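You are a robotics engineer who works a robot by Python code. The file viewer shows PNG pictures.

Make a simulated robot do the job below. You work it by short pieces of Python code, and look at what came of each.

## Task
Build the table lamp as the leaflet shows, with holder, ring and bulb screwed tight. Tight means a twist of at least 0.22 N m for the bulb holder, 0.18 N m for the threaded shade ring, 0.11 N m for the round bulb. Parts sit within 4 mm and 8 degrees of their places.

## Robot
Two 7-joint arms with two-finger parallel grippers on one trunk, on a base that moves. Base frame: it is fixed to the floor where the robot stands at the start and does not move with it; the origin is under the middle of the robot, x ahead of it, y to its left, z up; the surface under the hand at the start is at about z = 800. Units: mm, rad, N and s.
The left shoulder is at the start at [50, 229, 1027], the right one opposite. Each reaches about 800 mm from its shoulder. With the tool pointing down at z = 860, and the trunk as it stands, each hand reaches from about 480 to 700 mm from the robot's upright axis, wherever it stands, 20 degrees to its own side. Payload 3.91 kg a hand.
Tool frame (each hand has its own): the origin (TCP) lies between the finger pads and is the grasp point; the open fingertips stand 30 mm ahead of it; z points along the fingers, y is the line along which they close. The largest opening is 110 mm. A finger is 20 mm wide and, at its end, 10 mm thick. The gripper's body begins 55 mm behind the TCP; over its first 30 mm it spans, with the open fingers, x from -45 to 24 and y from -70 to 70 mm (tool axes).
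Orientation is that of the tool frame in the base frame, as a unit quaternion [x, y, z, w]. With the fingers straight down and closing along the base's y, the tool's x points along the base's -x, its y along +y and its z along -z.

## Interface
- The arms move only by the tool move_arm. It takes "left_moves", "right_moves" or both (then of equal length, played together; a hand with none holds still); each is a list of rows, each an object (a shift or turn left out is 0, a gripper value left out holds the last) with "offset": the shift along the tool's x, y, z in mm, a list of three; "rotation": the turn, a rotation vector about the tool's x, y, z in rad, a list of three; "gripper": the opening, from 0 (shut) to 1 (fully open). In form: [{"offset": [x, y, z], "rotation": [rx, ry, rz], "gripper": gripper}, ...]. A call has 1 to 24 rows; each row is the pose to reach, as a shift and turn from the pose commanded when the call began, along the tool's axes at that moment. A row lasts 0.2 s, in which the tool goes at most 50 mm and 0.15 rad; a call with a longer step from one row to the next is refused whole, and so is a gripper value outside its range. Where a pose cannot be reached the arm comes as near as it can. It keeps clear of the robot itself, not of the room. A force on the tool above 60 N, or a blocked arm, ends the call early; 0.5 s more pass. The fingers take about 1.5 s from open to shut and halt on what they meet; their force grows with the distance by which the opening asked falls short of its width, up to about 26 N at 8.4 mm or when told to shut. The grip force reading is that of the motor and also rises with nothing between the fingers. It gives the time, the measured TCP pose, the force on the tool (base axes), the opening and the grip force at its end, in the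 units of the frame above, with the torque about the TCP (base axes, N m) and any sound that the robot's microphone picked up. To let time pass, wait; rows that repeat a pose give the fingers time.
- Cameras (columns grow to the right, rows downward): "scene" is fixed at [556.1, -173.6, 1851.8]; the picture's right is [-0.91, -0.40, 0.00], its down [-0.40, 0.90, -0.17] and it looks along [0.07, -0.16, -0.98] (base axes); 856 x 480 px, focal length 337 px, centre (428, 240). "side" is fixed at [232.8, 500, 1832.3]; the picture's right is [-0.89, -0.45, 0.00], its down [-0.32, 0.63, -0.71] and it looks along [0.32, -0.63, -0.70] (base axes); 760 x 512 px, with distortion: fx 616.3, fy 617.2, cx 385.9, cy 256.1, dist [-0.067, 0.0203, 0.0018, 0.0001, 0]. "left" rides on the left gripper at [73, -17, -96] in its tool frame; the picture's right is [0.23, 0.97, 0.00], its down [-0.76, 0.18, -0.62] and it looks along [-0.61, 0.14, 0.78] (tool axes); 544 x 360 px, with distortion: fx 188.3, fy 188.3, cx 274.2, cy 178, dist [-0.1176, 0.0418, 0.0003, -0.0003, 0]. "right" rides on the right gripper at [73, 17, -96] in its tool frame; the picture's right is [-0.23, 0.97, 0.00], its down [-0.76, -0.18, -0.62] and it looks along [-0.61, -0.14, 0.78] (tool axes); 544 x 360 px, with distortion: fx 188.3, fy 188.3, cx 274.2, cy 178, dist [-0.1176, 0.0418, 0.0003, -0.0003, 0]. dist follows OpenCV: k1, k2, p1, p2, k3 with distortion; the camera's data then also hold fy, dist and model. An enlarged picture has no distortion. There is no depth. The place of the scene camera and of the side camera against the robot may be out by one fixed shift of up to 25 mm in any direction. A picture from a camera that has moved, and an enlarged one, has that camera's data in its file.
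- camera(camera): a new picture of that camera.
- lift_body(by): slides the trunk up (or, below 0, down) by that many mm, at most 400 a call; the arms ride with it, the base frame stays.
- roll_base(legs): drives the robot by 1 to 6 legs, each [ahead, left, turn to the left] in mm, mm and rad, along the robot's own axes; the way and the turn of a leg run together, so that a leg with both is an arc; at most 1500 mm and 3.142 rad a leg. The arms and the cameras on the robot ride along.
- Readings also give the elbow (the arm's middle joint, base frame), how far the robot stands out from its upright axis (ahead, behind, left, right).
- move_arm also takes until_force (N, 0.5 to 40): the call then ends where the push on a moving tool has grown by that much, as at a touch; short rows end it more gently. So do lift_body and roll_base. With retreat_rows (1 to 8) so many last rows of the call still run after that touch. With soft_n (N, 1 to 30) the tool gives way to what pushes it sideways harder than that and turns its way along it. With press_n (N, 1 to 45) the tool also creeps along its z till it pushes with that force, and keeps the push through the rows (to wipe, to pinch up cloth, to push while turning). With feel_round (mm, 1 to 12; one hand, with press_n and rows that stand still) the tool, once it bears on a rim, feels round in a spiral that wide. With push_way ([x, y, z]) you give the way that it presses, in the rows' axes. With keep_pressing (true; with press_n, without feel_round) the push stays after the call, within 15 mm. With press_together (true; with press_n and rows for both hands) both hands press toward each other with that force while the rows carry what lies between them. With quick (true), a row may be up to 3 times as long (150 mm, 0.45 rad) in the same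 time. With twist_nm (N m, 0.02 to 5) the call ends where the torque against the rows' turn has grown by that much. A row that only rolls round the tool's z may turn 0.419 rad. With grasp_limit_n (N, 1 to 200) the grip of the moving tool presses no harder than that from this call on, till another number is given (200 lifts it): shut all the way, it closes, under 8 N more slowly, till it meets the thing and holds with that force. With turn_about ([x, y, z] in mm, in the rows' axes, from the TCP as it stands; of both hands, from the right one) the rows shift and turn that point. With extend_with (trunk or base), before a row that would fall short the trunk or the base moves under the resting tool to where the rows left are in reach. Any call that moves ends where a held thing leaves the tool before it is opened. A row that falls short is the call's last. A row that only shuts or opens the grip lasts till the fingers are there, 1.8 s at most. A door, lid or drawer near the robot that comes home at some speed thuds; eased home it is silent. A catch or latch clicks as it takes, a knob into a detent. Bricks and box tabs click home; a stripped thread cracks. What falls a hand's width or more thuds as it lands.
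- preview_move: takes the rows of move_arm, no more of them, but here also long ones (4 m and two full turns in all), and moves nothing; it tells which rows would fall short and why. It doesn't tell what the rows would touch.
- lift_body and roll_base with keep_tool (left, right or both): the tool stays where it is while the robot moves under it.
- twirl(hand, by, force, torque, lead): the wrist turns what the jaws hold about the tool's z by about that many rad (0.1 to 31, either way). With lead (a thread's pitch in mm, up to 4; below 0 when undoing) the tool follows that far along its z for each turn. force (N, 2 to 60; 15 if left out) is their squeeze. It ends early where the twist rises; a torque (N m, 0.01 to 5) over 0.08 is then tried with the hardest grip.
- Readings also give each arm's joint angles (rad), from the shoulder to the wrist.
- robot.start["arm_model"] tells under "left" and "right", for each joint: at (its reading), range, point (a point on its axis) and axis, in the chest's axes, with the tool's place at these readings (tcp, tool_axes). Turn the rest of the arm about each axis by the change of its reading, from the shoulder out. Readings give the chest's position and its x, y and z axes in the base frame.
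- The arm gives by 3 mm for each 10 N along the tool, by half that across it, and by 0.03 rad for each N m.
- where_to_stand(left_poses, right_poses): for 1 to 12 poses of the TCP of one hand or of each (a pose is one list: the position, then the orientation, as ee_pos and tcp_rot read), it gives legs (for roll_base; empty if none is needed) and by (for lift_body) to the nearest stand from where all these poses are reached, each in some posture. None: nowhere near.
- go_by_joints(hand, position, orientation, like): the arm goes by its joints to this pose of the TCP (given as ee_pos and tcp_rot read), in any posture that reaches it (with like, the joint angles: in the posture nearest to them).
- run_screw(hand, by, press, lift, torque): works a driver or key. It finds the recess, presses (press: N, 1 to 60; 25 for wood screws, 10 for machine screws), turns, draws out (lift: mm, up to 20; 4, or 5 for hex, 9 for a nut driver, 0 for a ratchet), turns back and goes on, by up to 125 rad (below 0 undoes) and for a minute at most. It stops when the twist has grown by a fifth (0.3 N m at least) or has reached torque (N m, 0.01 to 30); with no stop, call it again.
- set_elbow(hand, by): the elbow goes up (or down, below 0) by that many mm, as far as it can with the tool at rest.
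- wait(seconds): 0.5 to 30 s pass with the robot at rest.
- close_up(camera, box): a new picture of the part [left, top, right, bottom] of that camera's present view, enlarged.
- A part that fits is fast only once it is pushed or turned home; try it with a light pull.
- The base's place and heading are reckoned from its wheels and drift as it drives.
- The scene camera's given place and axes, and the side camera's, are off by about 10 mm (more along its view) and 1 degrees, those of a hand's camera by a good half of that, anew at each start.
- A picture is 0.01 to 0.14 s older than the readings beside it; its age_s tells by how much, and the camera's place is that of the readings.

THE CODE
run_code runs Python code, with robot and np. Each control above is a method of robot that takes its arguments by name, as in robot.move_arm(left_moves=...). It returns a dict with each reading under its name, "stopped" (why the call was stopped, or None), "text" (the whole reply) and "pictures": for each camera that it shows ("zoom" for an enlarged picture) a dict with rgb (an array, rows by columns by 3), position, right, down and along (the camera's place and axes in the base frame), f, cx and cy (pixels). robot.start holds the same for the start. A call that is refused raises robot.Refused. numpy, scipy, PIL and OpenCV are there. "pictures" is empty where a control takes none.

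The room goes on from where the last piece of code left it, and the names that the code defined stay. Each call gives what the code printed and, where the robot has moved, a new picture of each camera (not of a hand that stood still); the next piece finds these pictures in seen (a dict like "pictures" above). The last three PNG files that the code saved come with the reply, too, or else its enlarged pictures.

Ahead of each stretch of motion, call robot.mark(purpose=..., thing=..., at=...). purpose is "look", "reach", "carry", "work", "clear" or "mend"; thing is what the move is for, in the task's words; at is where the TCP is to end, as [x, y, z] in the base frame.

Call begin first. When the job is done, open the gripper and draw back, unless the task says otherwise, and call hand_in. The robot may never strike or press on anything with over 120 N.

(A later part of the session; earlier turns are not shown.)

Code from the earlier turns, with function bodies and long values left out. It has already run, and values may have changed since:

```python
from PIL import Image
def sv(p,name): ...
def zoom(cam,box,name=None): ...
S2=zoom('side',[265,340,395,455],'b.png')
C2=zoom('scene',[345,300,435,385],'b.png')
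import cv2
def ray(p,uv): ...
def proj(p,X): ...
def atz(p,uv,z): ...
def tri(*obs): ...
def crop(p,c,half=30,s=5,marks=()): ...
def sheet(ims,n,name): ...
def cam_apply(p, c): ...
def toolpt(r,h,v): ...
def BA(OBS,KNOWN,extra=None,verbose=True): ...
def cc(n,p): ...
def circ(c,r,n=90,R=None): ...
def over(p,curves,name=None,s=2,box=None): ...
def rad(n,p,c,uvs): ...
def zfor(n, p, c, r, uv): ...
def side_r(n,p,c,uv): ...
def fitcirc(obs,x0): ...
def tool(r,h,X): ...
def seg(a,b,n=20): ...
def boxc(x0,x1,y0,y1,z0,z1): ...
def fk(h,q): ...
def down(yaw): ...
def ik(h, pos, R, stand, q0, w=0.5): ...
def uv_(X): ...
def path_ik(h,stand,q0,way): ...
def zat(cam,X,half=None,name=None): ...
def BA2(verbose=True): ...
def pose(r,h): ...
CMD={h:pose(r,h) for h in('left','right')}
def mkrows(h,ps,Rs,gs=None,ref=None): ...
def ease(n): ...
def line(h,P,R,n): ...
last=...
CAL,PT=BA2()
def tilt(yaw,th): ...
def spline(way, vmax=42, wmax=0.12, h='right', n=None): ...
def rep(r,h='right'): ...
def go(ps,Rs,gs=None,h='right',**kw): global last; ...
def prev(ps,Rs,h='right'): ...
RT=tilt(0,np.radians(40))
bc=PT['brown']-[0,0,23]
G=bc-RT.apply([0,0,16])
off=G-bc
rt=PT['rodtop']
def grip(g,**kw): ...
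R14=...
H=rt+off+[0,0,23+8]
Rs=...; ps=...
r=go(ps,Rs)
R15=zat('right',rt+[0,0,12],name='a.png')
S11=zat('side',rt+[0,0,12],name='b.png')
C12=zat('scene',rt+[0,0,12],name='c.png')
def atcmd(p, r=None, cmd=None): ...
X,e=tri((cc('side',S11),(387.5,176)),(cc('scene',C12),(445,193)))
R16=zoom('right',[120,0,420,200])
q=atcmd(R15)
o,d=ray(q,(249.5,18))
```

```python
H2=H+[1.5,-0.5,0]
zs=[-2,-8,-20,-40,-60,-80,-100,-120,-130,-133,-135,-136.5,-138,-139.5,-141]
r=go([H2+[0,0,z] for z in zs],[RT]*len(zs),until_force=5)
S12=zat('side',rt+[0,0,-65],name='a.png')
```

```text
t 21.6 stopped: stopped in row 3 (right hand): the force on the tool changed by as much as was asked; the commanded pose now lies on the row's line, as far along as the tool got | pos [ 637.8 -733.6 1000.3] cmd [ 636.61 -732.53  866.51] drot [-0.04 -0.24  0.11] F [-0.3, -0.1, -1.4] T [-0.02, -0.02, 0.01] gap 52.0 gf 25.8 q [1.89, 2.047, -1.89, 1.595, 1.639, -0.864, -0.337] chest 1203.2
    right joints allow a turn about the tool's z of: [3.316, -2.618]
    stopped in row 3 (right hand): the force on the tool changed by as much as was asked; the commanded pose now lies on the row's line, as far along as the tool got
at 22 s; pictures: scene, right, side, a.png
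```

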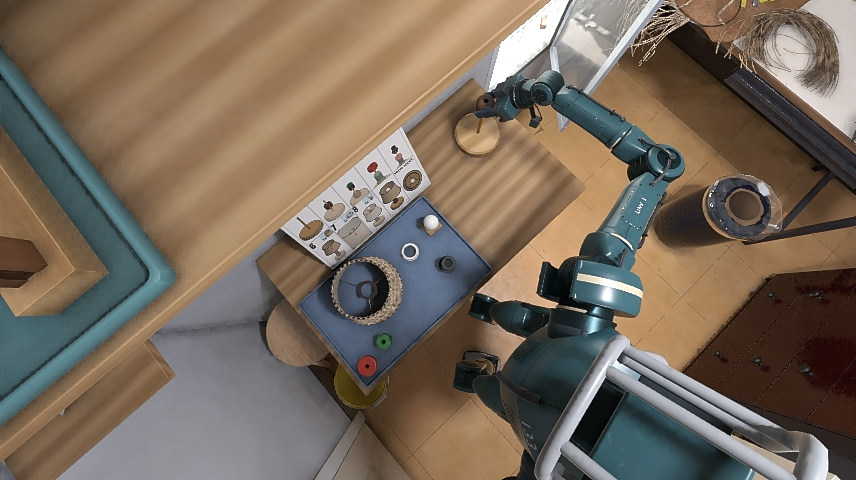

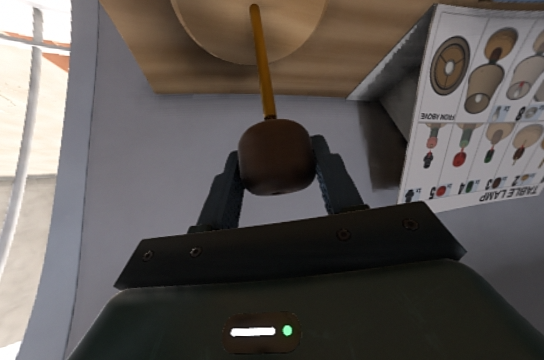

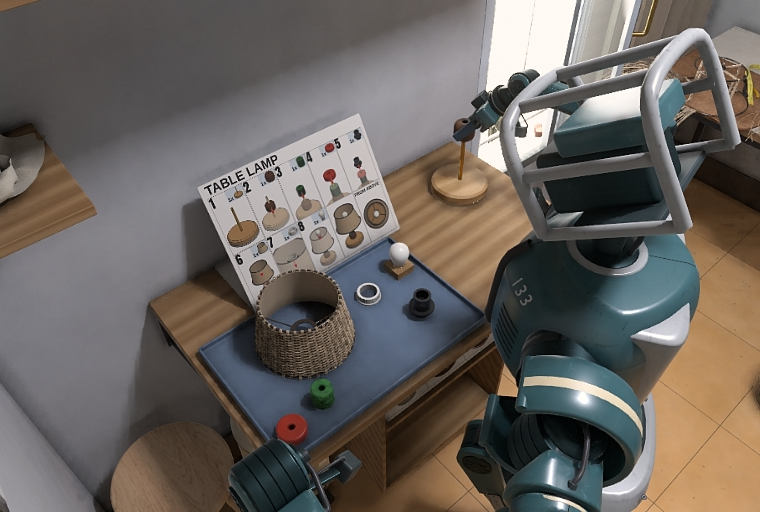

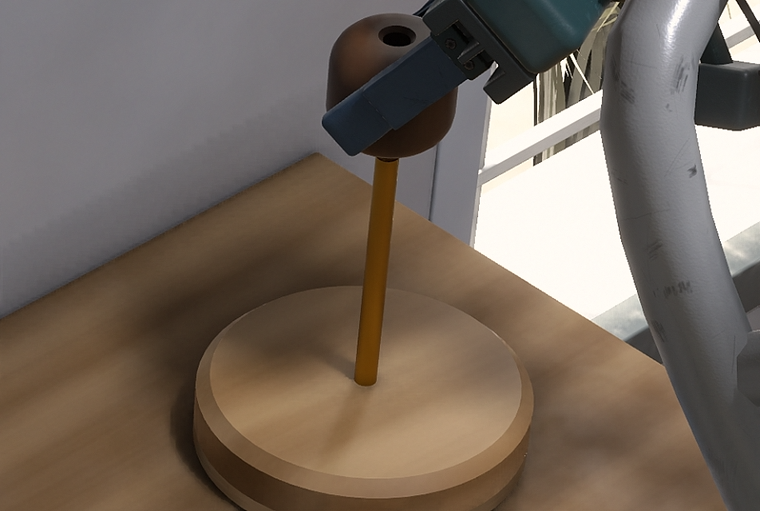

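```python
CMD['right']=(np.array([H2[0],H2[1],1000.3]),RT)
S13=zat('side',rt+[0,0,12]);C13=zat('scene',rt+[0,0,12]);R17=zoom('right',[120,0,420,200])
sheet([crop(S11,(380,240),100,3),crop(S13,(380,240),100,3),crop(R16,(280,270),100,3),crop(R17,(280,270),100,3)],2,'a.png')
sheet([crop(S13,(386,190)),crop(C13,(441,200))],2,'b.png')
```

```text
at 22 s; pictures: a.png, b.png
```

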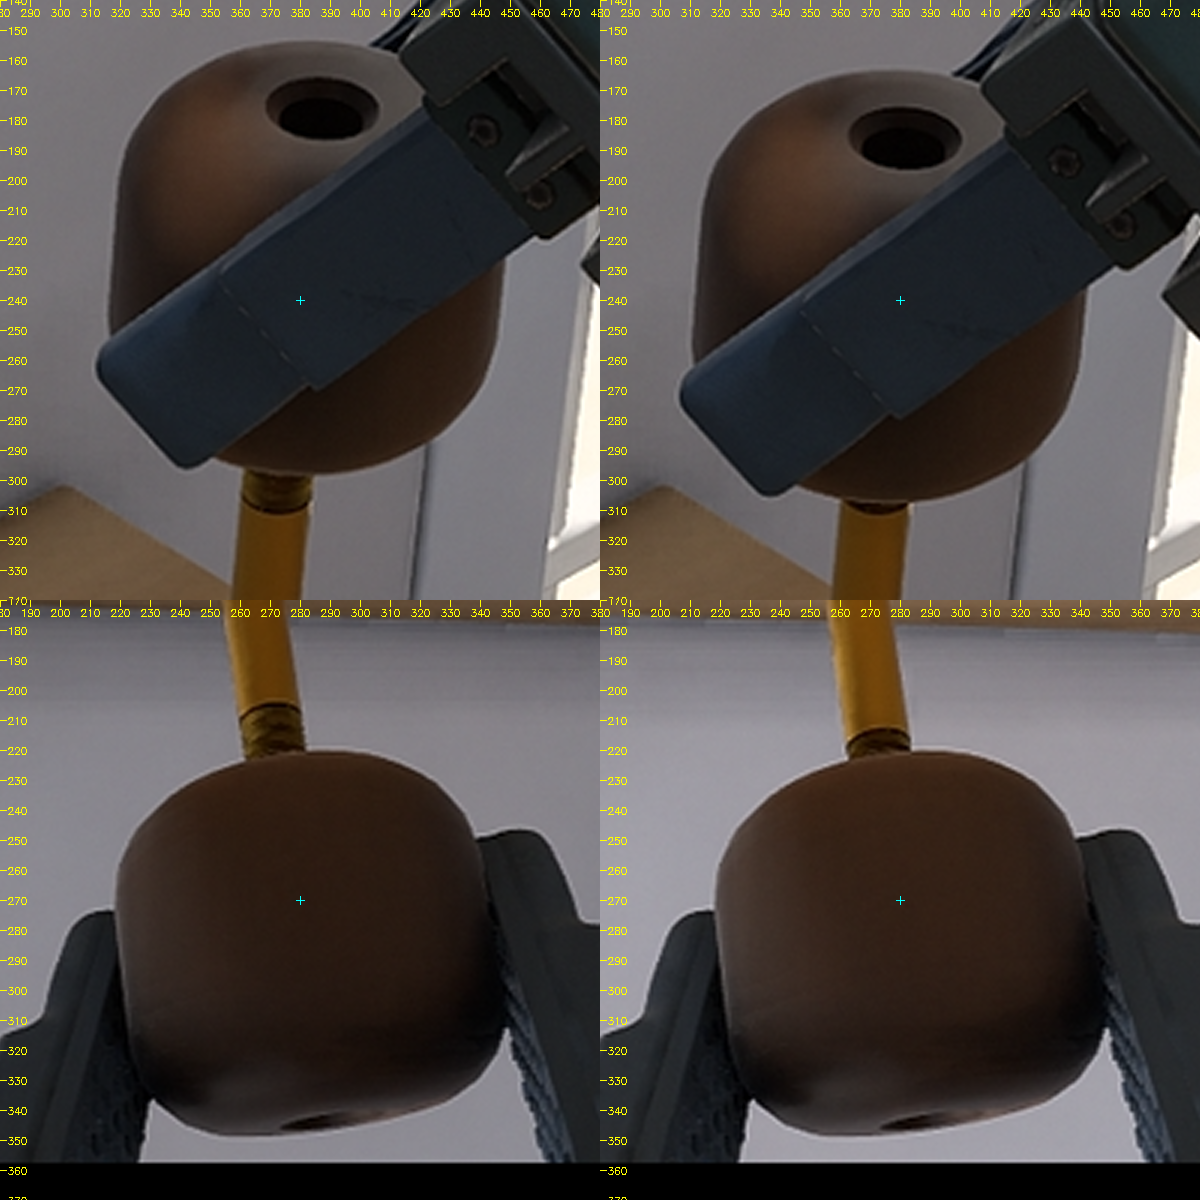

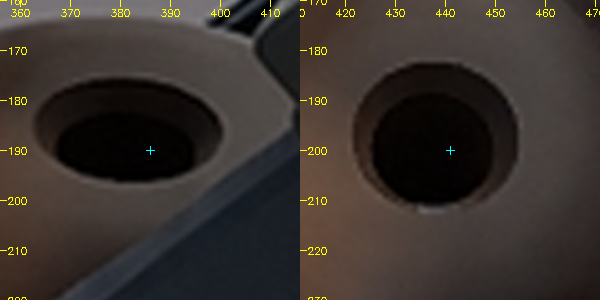

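```python
X,e=tri((cc('side',S13),(381.7,186)),(cc('scene',C13),(438,197.3)));print(X,e,X-rt)
def warp_to(p,ref):
    s=ref['f']/p['f'];M=np.array([[s,0,ref['cx']-s*p['cx']],[0,s,ref['cy']-s*p['cy']]])
    return cv2.warpAffine(np.asarray(p['rgb']).astype(np.uint8),M,ref['rgb'].shape[1::-1],flags=cv2.INTER_CUBIC)
R18=zat('right',rt+[0,0,23],half=75)
g=lambda im:(255*(im/255.)**0.55).astype(np.uint8)
Image.fromarray(cv2.resize(np.vstack([g(np.asarray(R14['rgb'])),g(warp_to(R18,R14))]),None,fx=1.7,fy=1.7,interpolation=cv2.INTER_CUBIC)).save('a.png')
```

```text
[ 646.33 -732.41 1010.31] [0.12 0.12] [ 0.94 -0.38 46.06]
at 22 s; pictures: a.png
```

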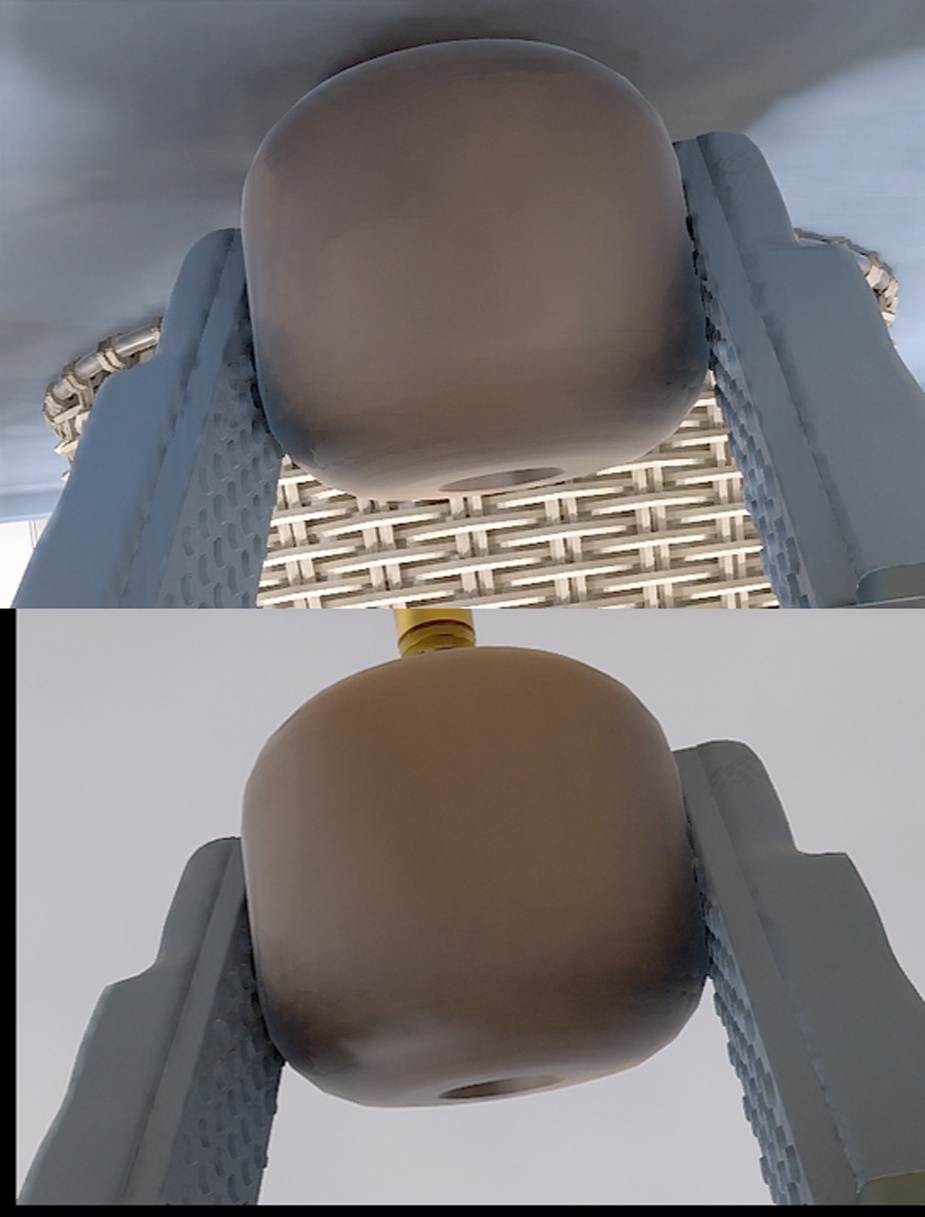

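```python
H3=CMD['right'][0]+[-0.9,0.3,0]
zs=[0,-1.5,-3,-5,-8,-15,-35,-55,-75,-95,-115,-124,-127,-129,-130.5,-132,-133.5,-135]
r=go([H3+[0,0,z] for z in zs],[RT]*len(zs),until_force=7)
S12=zat('side',rt+[0,0,-65],name='a.png')
```

```text
t 28.9 stopped: stopped in row 18 (right hand): the force on the tool changed by as much as was asked; the commanded pose now lies on the row's line, as far along as the tool got | pos [ 634.6 -733.   872.2] cmd [ 635.71 -732.23  865.3 ] drot [-0.15  0.12  0.07] F [0.0, 0.5, 0.6] T [0.04, -0.02, -0.01] gap 52.0 gf 26.0 q [2.046, 1.979, -2.403, 1.428, 1.792, -0.51, -0.532] chest 1203.6
    right joints allow a turn about the tool's z of: [4.189, -2.443]
    stopped in row 18 (right hand): the force on the tool changed by as much as was asked; the commanded pose now lies on the row's line, as far along as the tool got
at 29 s; pictures: scene, right, side, a.png
```

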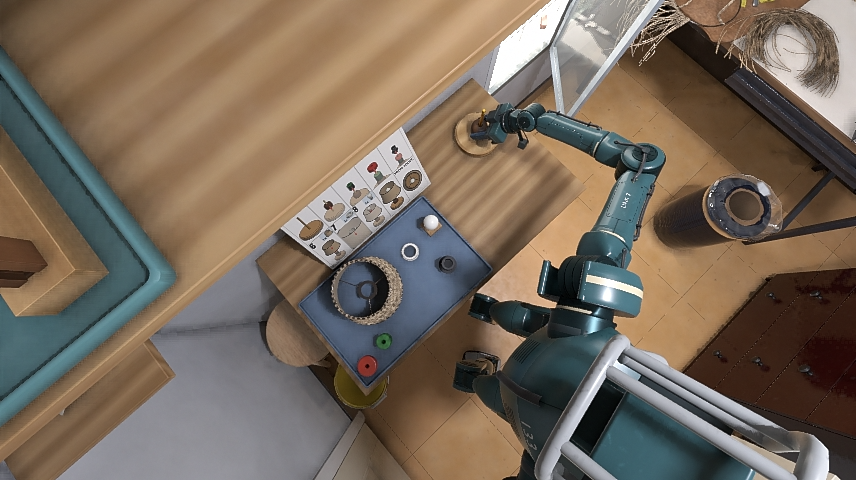

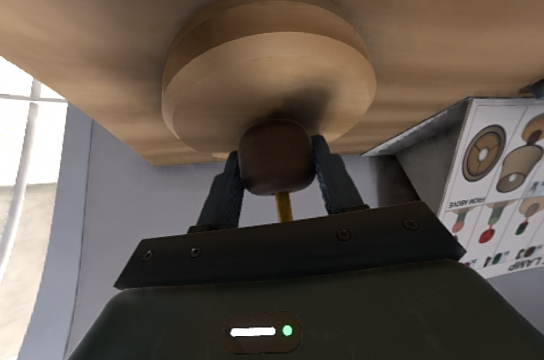

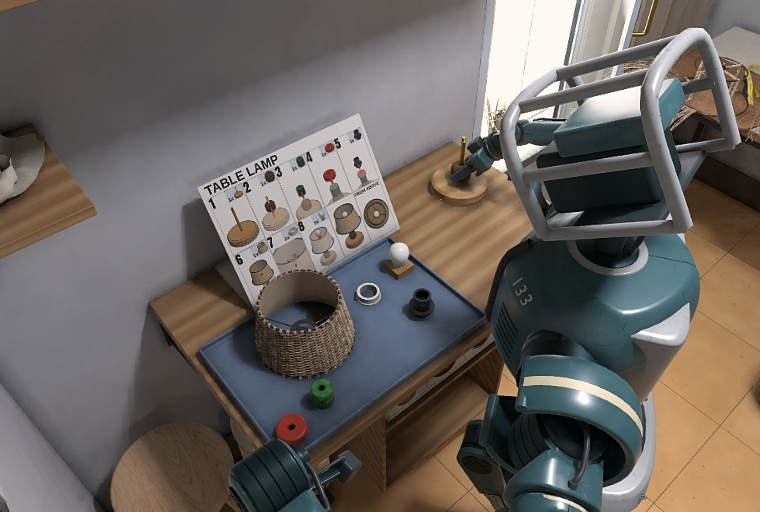

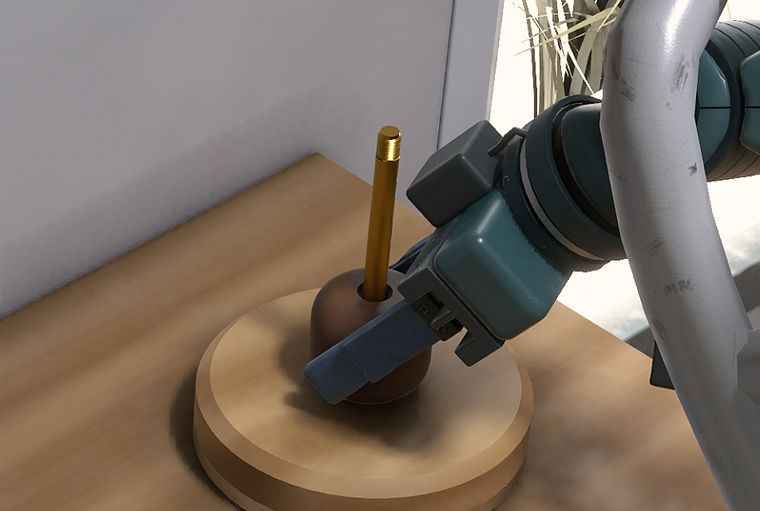

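```python
CMD['right']=(np.array([H3[0],H3[1],872.0]),RT)
p0=CMD['right'][0].copy();YG=-0.35;RG=down(YG)
Gg=PT['green']+[0,0,5]
ps,Rs=spline([(p0+[-42,0,38],RT),([575,-640,945],tilt(0,0.40)),([600,-450,965],tilt(-0.1,0.0)),([600,-150,975],down(-0.3)),(Gg+[-6,-8,80],RG),(Gg+[0,0,35],RG),(Gg,RG)],vmax=46,wmax=0.14);prev(ps,Rs)
robot.mark(purpose='clear',thing='brown bead',at=(p0+[-42,0,38]).tolist())
r=grip(0.64)
robot.mark(purpose='reach',thing='green bead',at=Gg.tolist())
r=go(ps,Rs)
R19=zat('right',PT['green'],half=70);q=atcmd(R19)
over(q,[circ(PT['green'],7.6,24),circ(PT['green']-[0,0,4],21.5,48)],'a.png',2);
```

```text
22 every row is in reach
t 29.7 stopped: None | pos [ 635.5 -730.9  869.7] cmd [ 635.71 -732.23  872.  ] drot [-0.15  0.12  0.07] F [-0.3, -0.2, -0.7] T [0.0, -0.02, 0.03] gap 70.9 gf 0.0 q [2.047, 1.979, -2.409, 1.426, 1.796, -0.508, -0.534] chest 1203.7
    right_mean force: [-0.04, 0.31, 0.38]
    right joints allow a turn about the tool's z of: [4.189, -2.443]
t 34.6 stopped: None | pos [634.   -7.3 857.7] cmd [634.88  -7.3  859.02] drot [0.13 0.09 0.02] F [-0.1, -0.2, -0.4] T [-0.02, -0.01, -0.01] gap 70.9 gf 0.2 q [1.346, 0.089, -1.784, 1.372, 1.391, -1.3, 1.85] chest 1204.1
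    right joints allow a turn about the tool's z of: [1.222, -4.712]
at 35 s; pictures: scene, right, side, a.png
```

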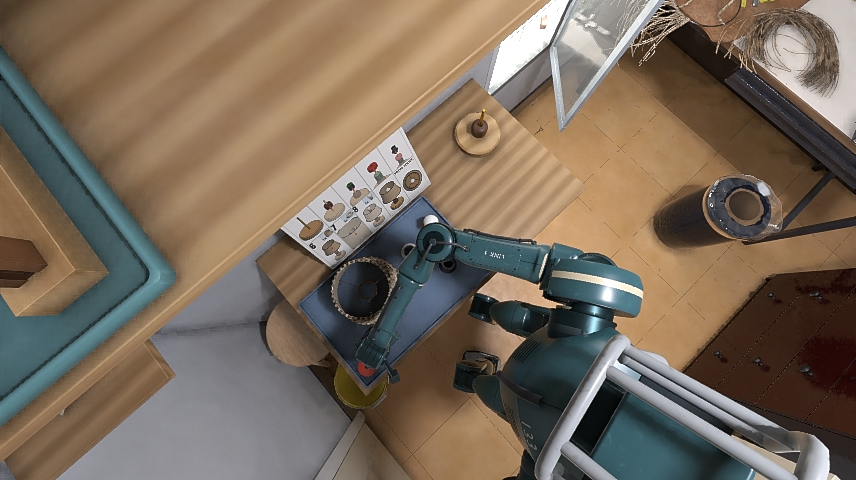

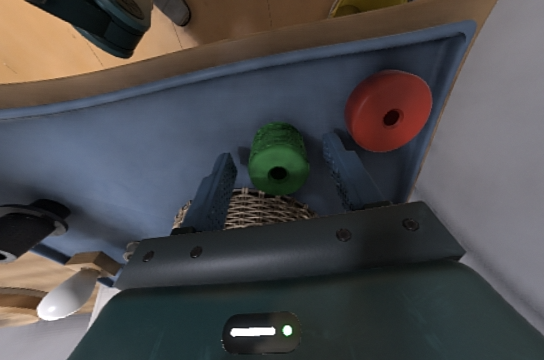

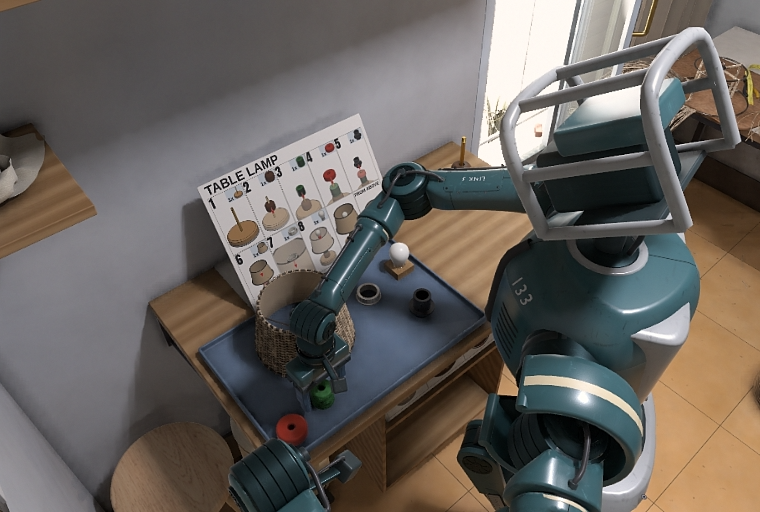

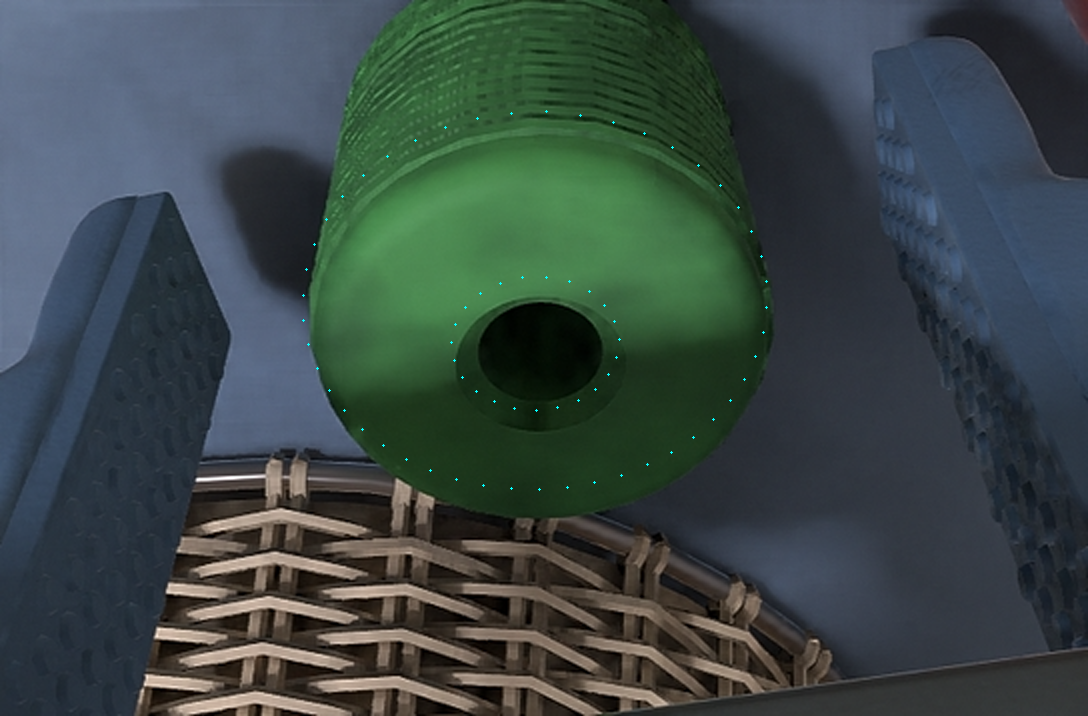

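```python
R20=zat('right',PT['red']);q20=atcmd(R20)
r=grip(0)
R21=zat('right',PT['green']);q21=atcmd(R21);G21=CMD['right']
H=rt+[-0.5,0,(Gg[2]-808.7)+8]
ps,Rs=spline([(Gg+[0,0,35],RG),(Gg+[-22,-25,85],RG),([585,-150,985],RG),([600,-450,1025],down(-0.2)),(H+[-5,45,16],down(0)),(H,down(0))],vmax=46);prev(ps,Rs)
robot.mark(purpose='carry',thing='green bead',at=[645.4,-732,930])
if 38<r['right_finger_gap']<45: r=go(ps,Rs)
S14=zat('side',rt+[0,0,12]);C14=zat('scene',rt+[0,0,12]);R22=zoom('right',[200,40,350,200])
sheet([crop(S14,(380,240),100,3),crop(C14,(428,240),100,3)],2,'a.png')
over(atcmd(R22),[circ([*rt[:2],z],5,12) for z in(880,900)]+[circ([*rt[:2],860],27,40)],'b.png',2);sv(R21,'c.png')
```

```text
t 35.8 stopped: None | pos [634.1  -7.3 857.8] cmd [634.88  -7.3  859.02] drot [0.13 0.09 0.02] F [-0.4, 0.8, 0.3] T [0.01, 0.04, 0.01] gap 40.8 gf 26.1 q [1.346, 0.091, -1.784, 1.372, 1.391, -1.3, 1.85] chest 1204.1
    right_mean force: [0.02, 0.1, 0.04]
    right joints allow a turn about the tool's z of: [1.222, -4.712]
20 every row is in reach
t 40.3 stopped: None | pos [ 645.9 -732.8 1022.9] cmd [ 644.89 -732.03 1022.57] drot [-0.11  0.    0.  ] F [-0.3, 0.1, 0.0] T [0.01, 0.0, 0.0] gap 40.8 gf 26.1 q [1.6, 1.599, -1.559, 1.182, 1.553, -1.609, -0.244] chest 1201.4
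    right joints allow a turn about the tool's z of: [3.142, -2.618]
at 40 s; pictures: scene, right, side, a.png, b.png, c.png
```

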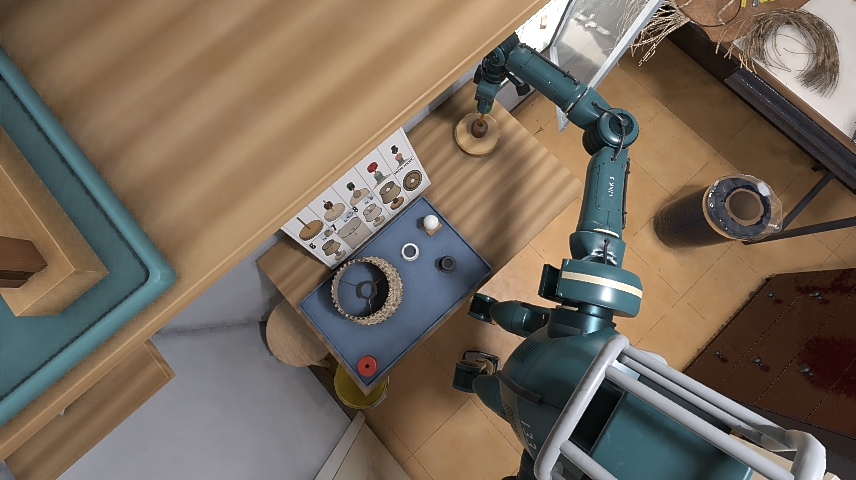

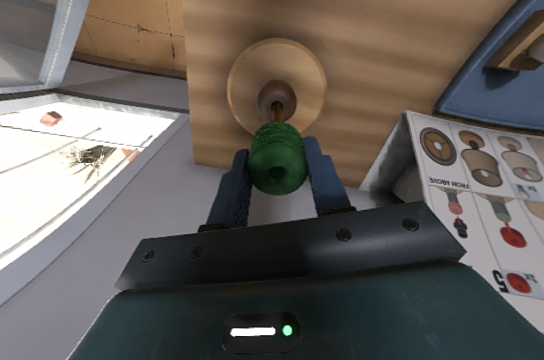

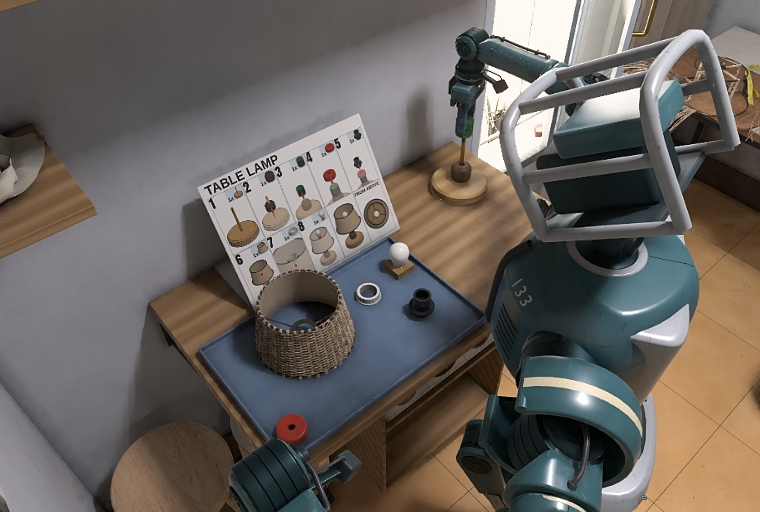

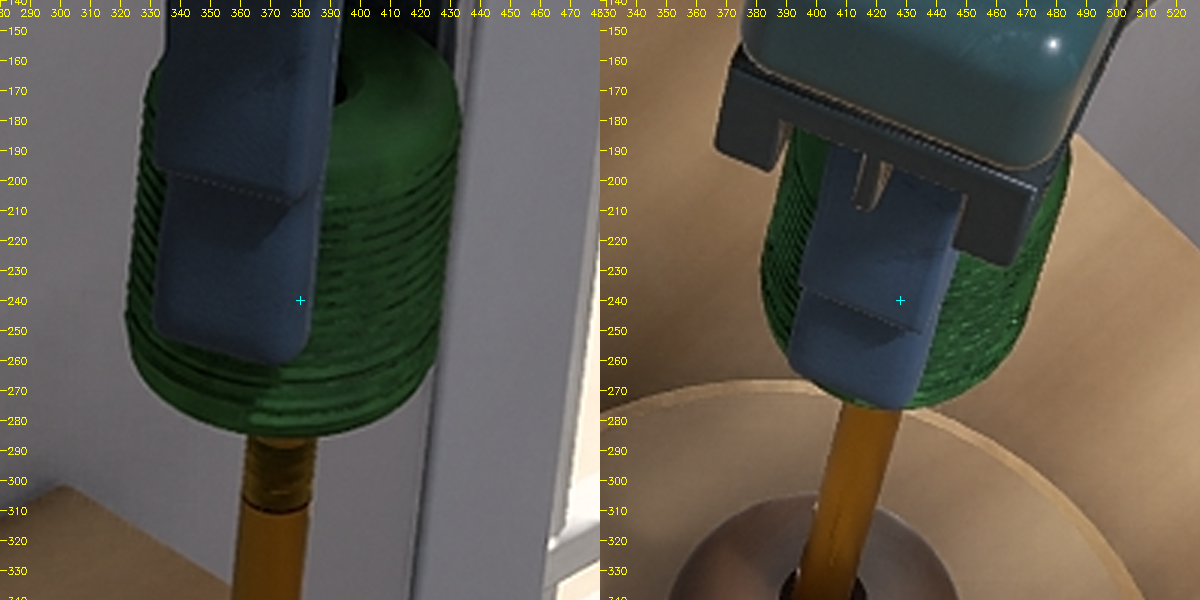

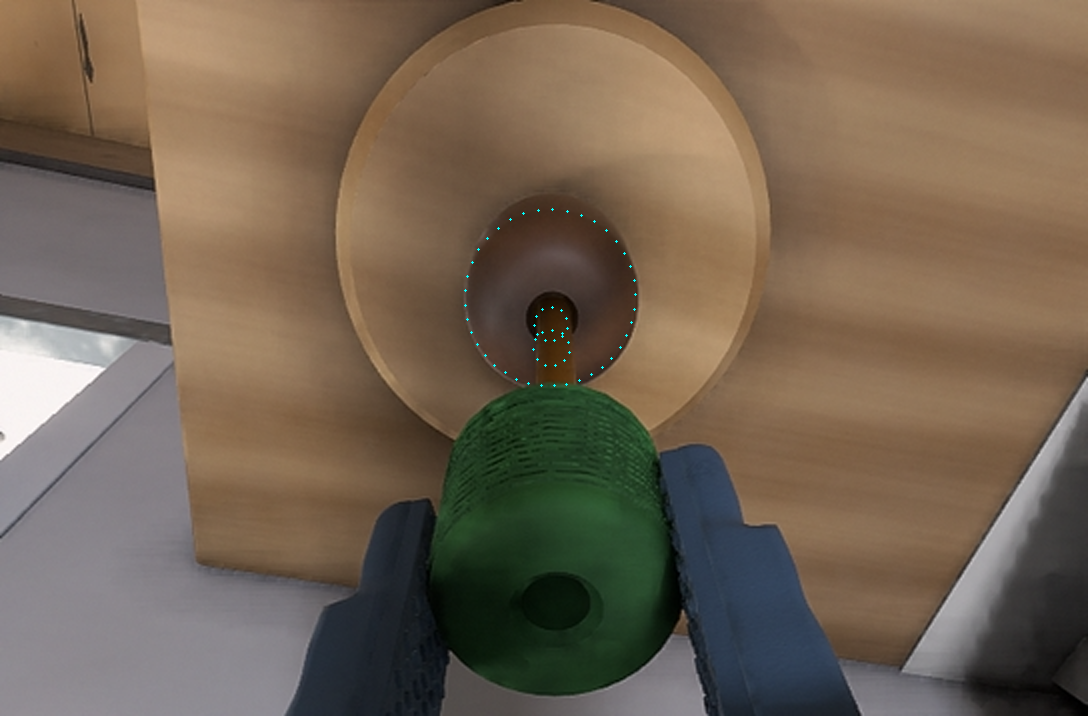

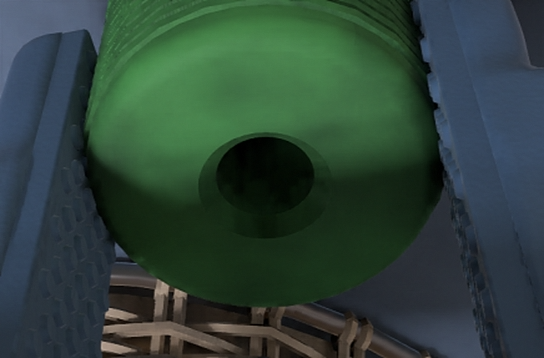

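```python
def lat(q,uvs):
    ns=[];vs=[]
    for uv in uvs:
        o,d=ray(q,uv);n=np.array([-d[1],d[0]])/np.linalg.norm(d[:2]);ns.append(n);vs.append(n@(o[:2]-rt[:2]))
    return np.mean(ns,0),np.mean(vs),np.ptp(vs)
print('side bead',lat(cc('side',S14),[(323.5,220),(428.5,230)]),'rod',lat(cc('side',S14),[(358,330),(381.5,332)]))
print('scene bead',lat(cc('scene',C14),[(384,215),(470,240)]),'rod',lat(cc('scene',C14),[(405,290),(423.5,295)]))
q=atcmd(R22)
print('hand bead',lat(q,[(429.5/2,590/2),(681/2,585/2)]),'rod',lat(q,[(536/2,375/2),(574/2,375/2)]),'base',lat(q,[(336/2,225/2),(771/2,225/2)]))
```

```text
side bead (array([0.95, 0.32]), np.float64(1.5081808936111845), np.float64(43.578547657215594)) rod (array([0.95, 0.32]), np.float64(-0.08814021518035808), np.float64(9.983439314907455))
scene bead (array([0.99, 0.16]), np.float64(2.289836162719503), np.float64(42.52088395143978)) rod (array([0.99, 0.16]), np.float64(0.08970539295299229), np.float64(9.633541208824699))
hand bead (array([0.18, 0.95]), np.float64(-0.5837024547914123), np.float64(40.568424388010214)) rod (array([0.17, 0.98]), np.float64(0.8815222284421562), np.float64(9.775061774823097)) base (array([0.12, 0.64]), np.float64(-0.4019821212521961), np.float64(118.86573916795369))
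at 40 s; pictures: none, as the robot has not moved
```

```python
R23=zoom('right',[232,85,323,145]);q=atcmd(R23)
def gam(p,g=0.6):
    q=dict(p);q['rgb']=(255*(np.asarray(p['rgb'])/255.)**g).astype(np.uint8);return q
over(gam(q),[seg([rt[0],rt[1]+s,870],[rt[0],rt[1]+s,960],10) for s in(-5,5)]+[circ([*rt[:2],880],7.6,20),circ([*rt[:2],975],21,50)],'a.png',2);
for qq,uv in((q21,(265.5,185)),):
    o,d=ray(qq,uv)
    for z in(2,3,4,5): 
        X=atz(qq,uv,G21[0][2]-z);print(G21[1].inv().apply(X-G21[0]), np.linalg.norm(atz(qq,(199,190),X[2])-atz(qq,(332,185),X[2])))
```

```text
[ 0.39 -0.08  2.  ] 15.085409703422593
[-0.37 -0.22  3.  ] 15.237135686906138
[-1.13 -0.37  4.  ] 15.388861670389684
[-1.9  -0.51  5.  ] 15.54058765387316
at 40 s; pictures: a.png
```

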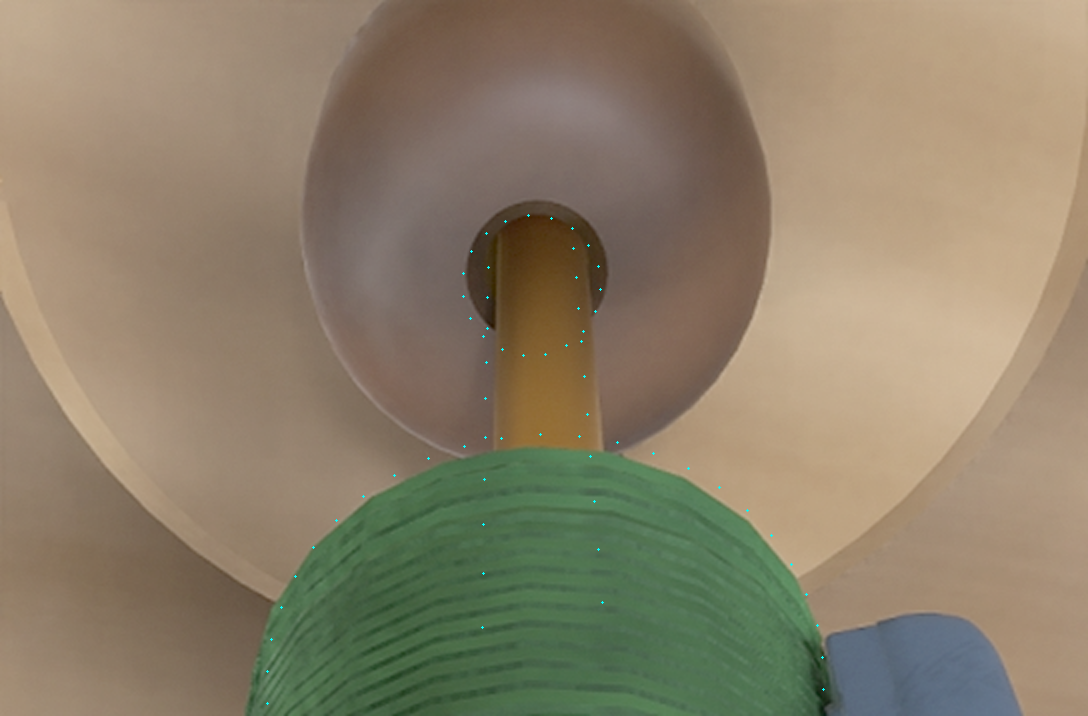

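```python
H2=CMD['right'][0]+[-2.3,1.75,0];R0=down(0)
zs=[-1.5,-4,-6,-8,-10,-13,-20,-40,-60,-80,-87,-90,-91.5,-93,-94.5,-96,-97.5]
r=go([H2+[0,0,z] for z in zs],[R0]*len(zs),until_force=6)
S12=zat('side',rt+[0,0,-65],name='a.png')
```

```text
t 45.9 stopped: stopped in row 16 (right hand): the force on the tool changed by as much as was asked; the commanded pose now lies on the row's line, as far along as the tool got | pos [ 643.1 -731.   931.3] cmd [ 642.59 -730.28  925.07] drot [-0.11  0.    0.  ] F [1.0, -0.9, 1.1] T [0.02, -0.01, 0.0] gap 40.8 gf 26.0 q [1.414, 1.576, -1.695, 1.169, 1.682, -1.312, -0.248] chest 1201.3
    right joints allow a turn about the tool's z of: [3.142, -2.618]
    stopped in row 16 (right hand): the force on the tool changed by as much as was asked; the commanded pose now lies on the row's line, as far along as the tool got
at 46 s; pictures: scene, right, side, a.png
```

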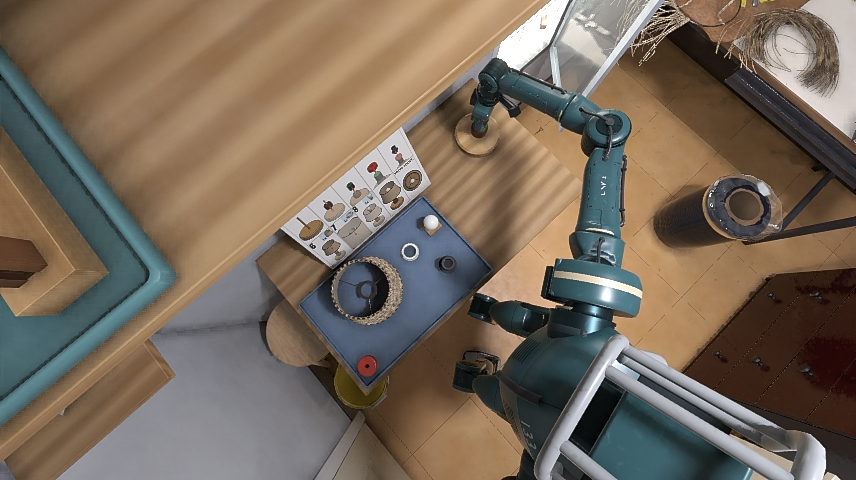

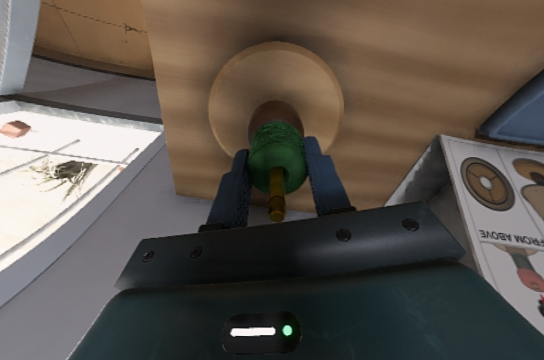

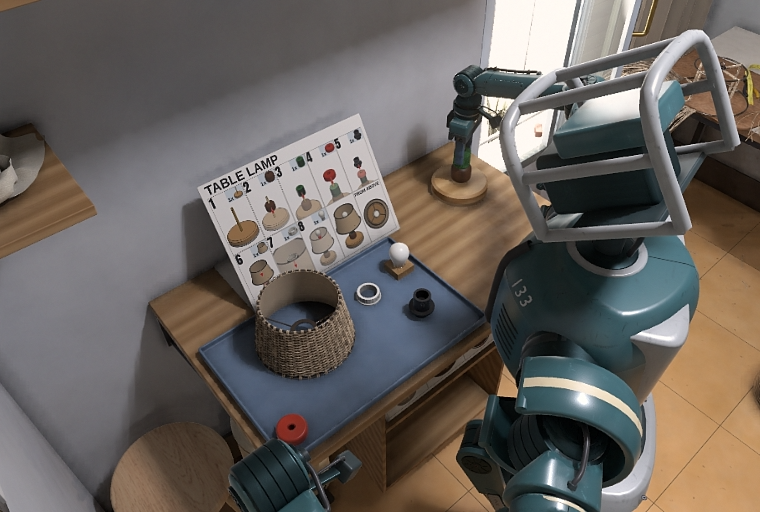

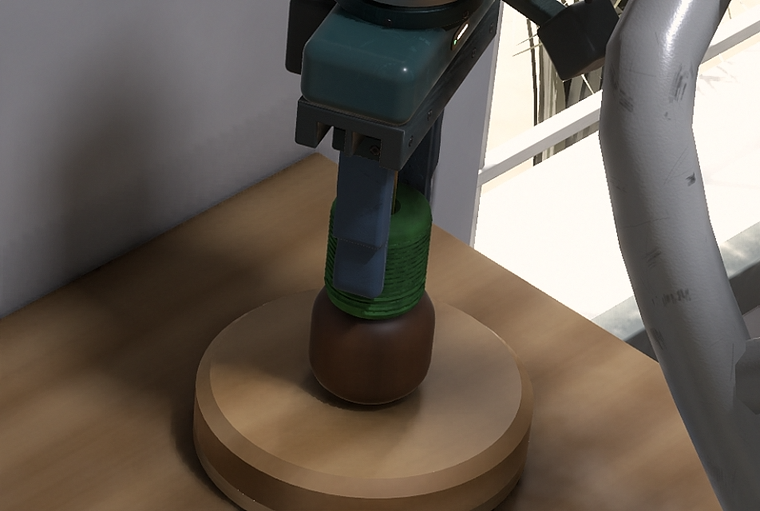

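```python
CMD['right']=(np.array([H2[0],H2[1],930.3]),R0)
R24=zat('right',rt+[0,0,-15]);q24=atcmd(R24);G24=CMD['right']
def foot(c,yaw,gap,z):
    R=down(yaw);return np.vstack([R.apply(boxc(-10,10,s*gap/2,s*(gap/2+10),0,0))+[c[0],c[1],z] for s in(-1,1)])
a=over(cc('scene',C2),[foot(PT['red'],-1.0,72,816)],None,3,(180,280,420,480))
b=over(cc('side',S2),[foot(PT['red'],-1.0,72,816)],None,3,(90,311,330,511))
Image.fromarray(np.hstack([a,b])).save('a.png')
over(q20,[circ(PT['red']+[0,0,1.5],7.6,20)],'b.png',1);sv(R24,'c.png')
```

```text
at 46 s; pictures: a.png, b.png, c.png
```

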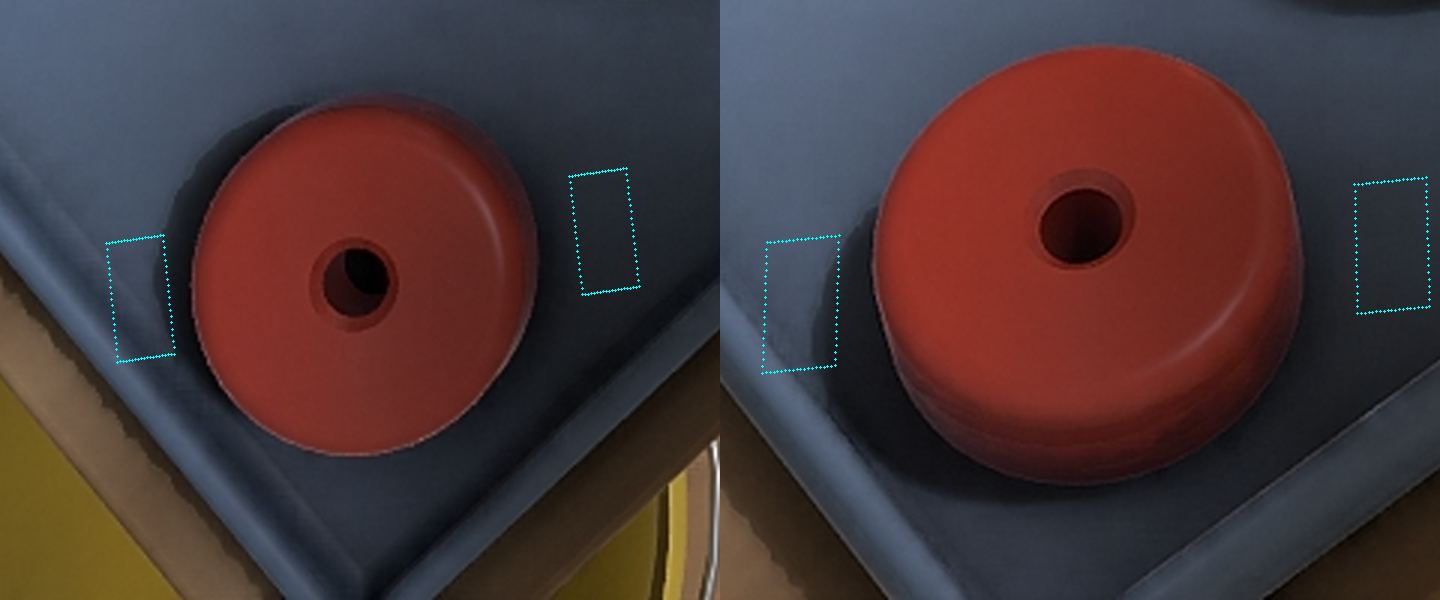

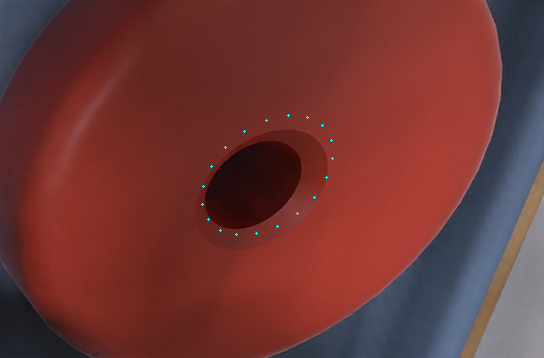

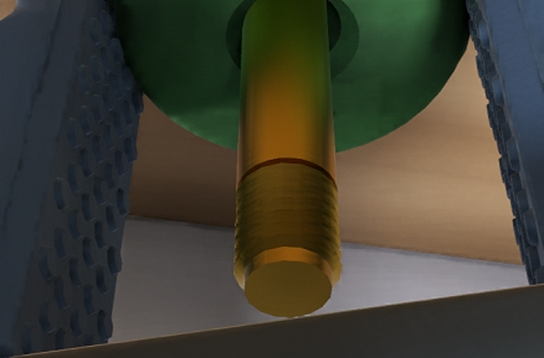

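```python
p0=CMD['right'][0].copy();RR=down(-1.35)
Gr=np.array([PT['red'][0]+0.5,PT['red'][1],847.5])
ps,Rs=spline([(p0+[-22,0,50],R0),([600,-640,1015],down(-0.15)),([585,-400,1005],down(-0.6)),([585,-130,985],down(-1.1)),(Gr+[-14,-18,85],RR),(Gr+[0,0,35],RR),(Gr,RR)],vmax=46,wmax=0.14);prev(ps,Rs)
over(cc('scene',C2),[foot(Gr,-1.35,70,817)],'b.png',3,(180,280,420,480))
robot.mark(purpose='clear',thing='green bead',at=(p0+[-22,0,50]).tolist())
r=grip(0.635)
robot.mark(purpose='reach',thing='red bead',at=Gr.tolist())
r=go(ps,Rs)
R25=zat('right',PT['red'],half=70);q=atcmd(R25)
over(q,[circ(PT['red'],7.6,24),circ(PT['red']-[0,0,4],28.4,48)],'a.png',2);
```

```text
24 every row is in reach
t 46.7 stopped: None | pos [ 642.8 -730.   931.3] cmd [ 642.59 -730.28  930.3 ] drot [-0.11  0.    0.  ] F [0.1, -0.2, 0.0] T [0.02, 0.02, 0.01] gap 69.5 gf 0.0 q [1.414, 1.578, -1.695, 1.176, 1.681, -1.312, -0.243] chest 1201.4
    right_mean force: [0.07, 0.18, 0.3]
    right joints allow a turn about the tool's z of: [3.142, -2.618]
t 51.9 stopped: None | pos [647.8  81.3 850.5] cmd [650.9   78.41 847.5 ] drot [-0.11  0.23 -0.15] F [0.3, -0.3, 7.5] T [0.0, 0.28, 0.0] gap 69.5 gf 0.1 q [1.248, -0.244, -1.656, 0.853, 1.337, -1.368, 2.66] chest 1201.2
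    right joints allow a turn about the tool's z of: [0.349, -5.585]
at 52 s; pictures: scene, right, side, b.png, a.png
```

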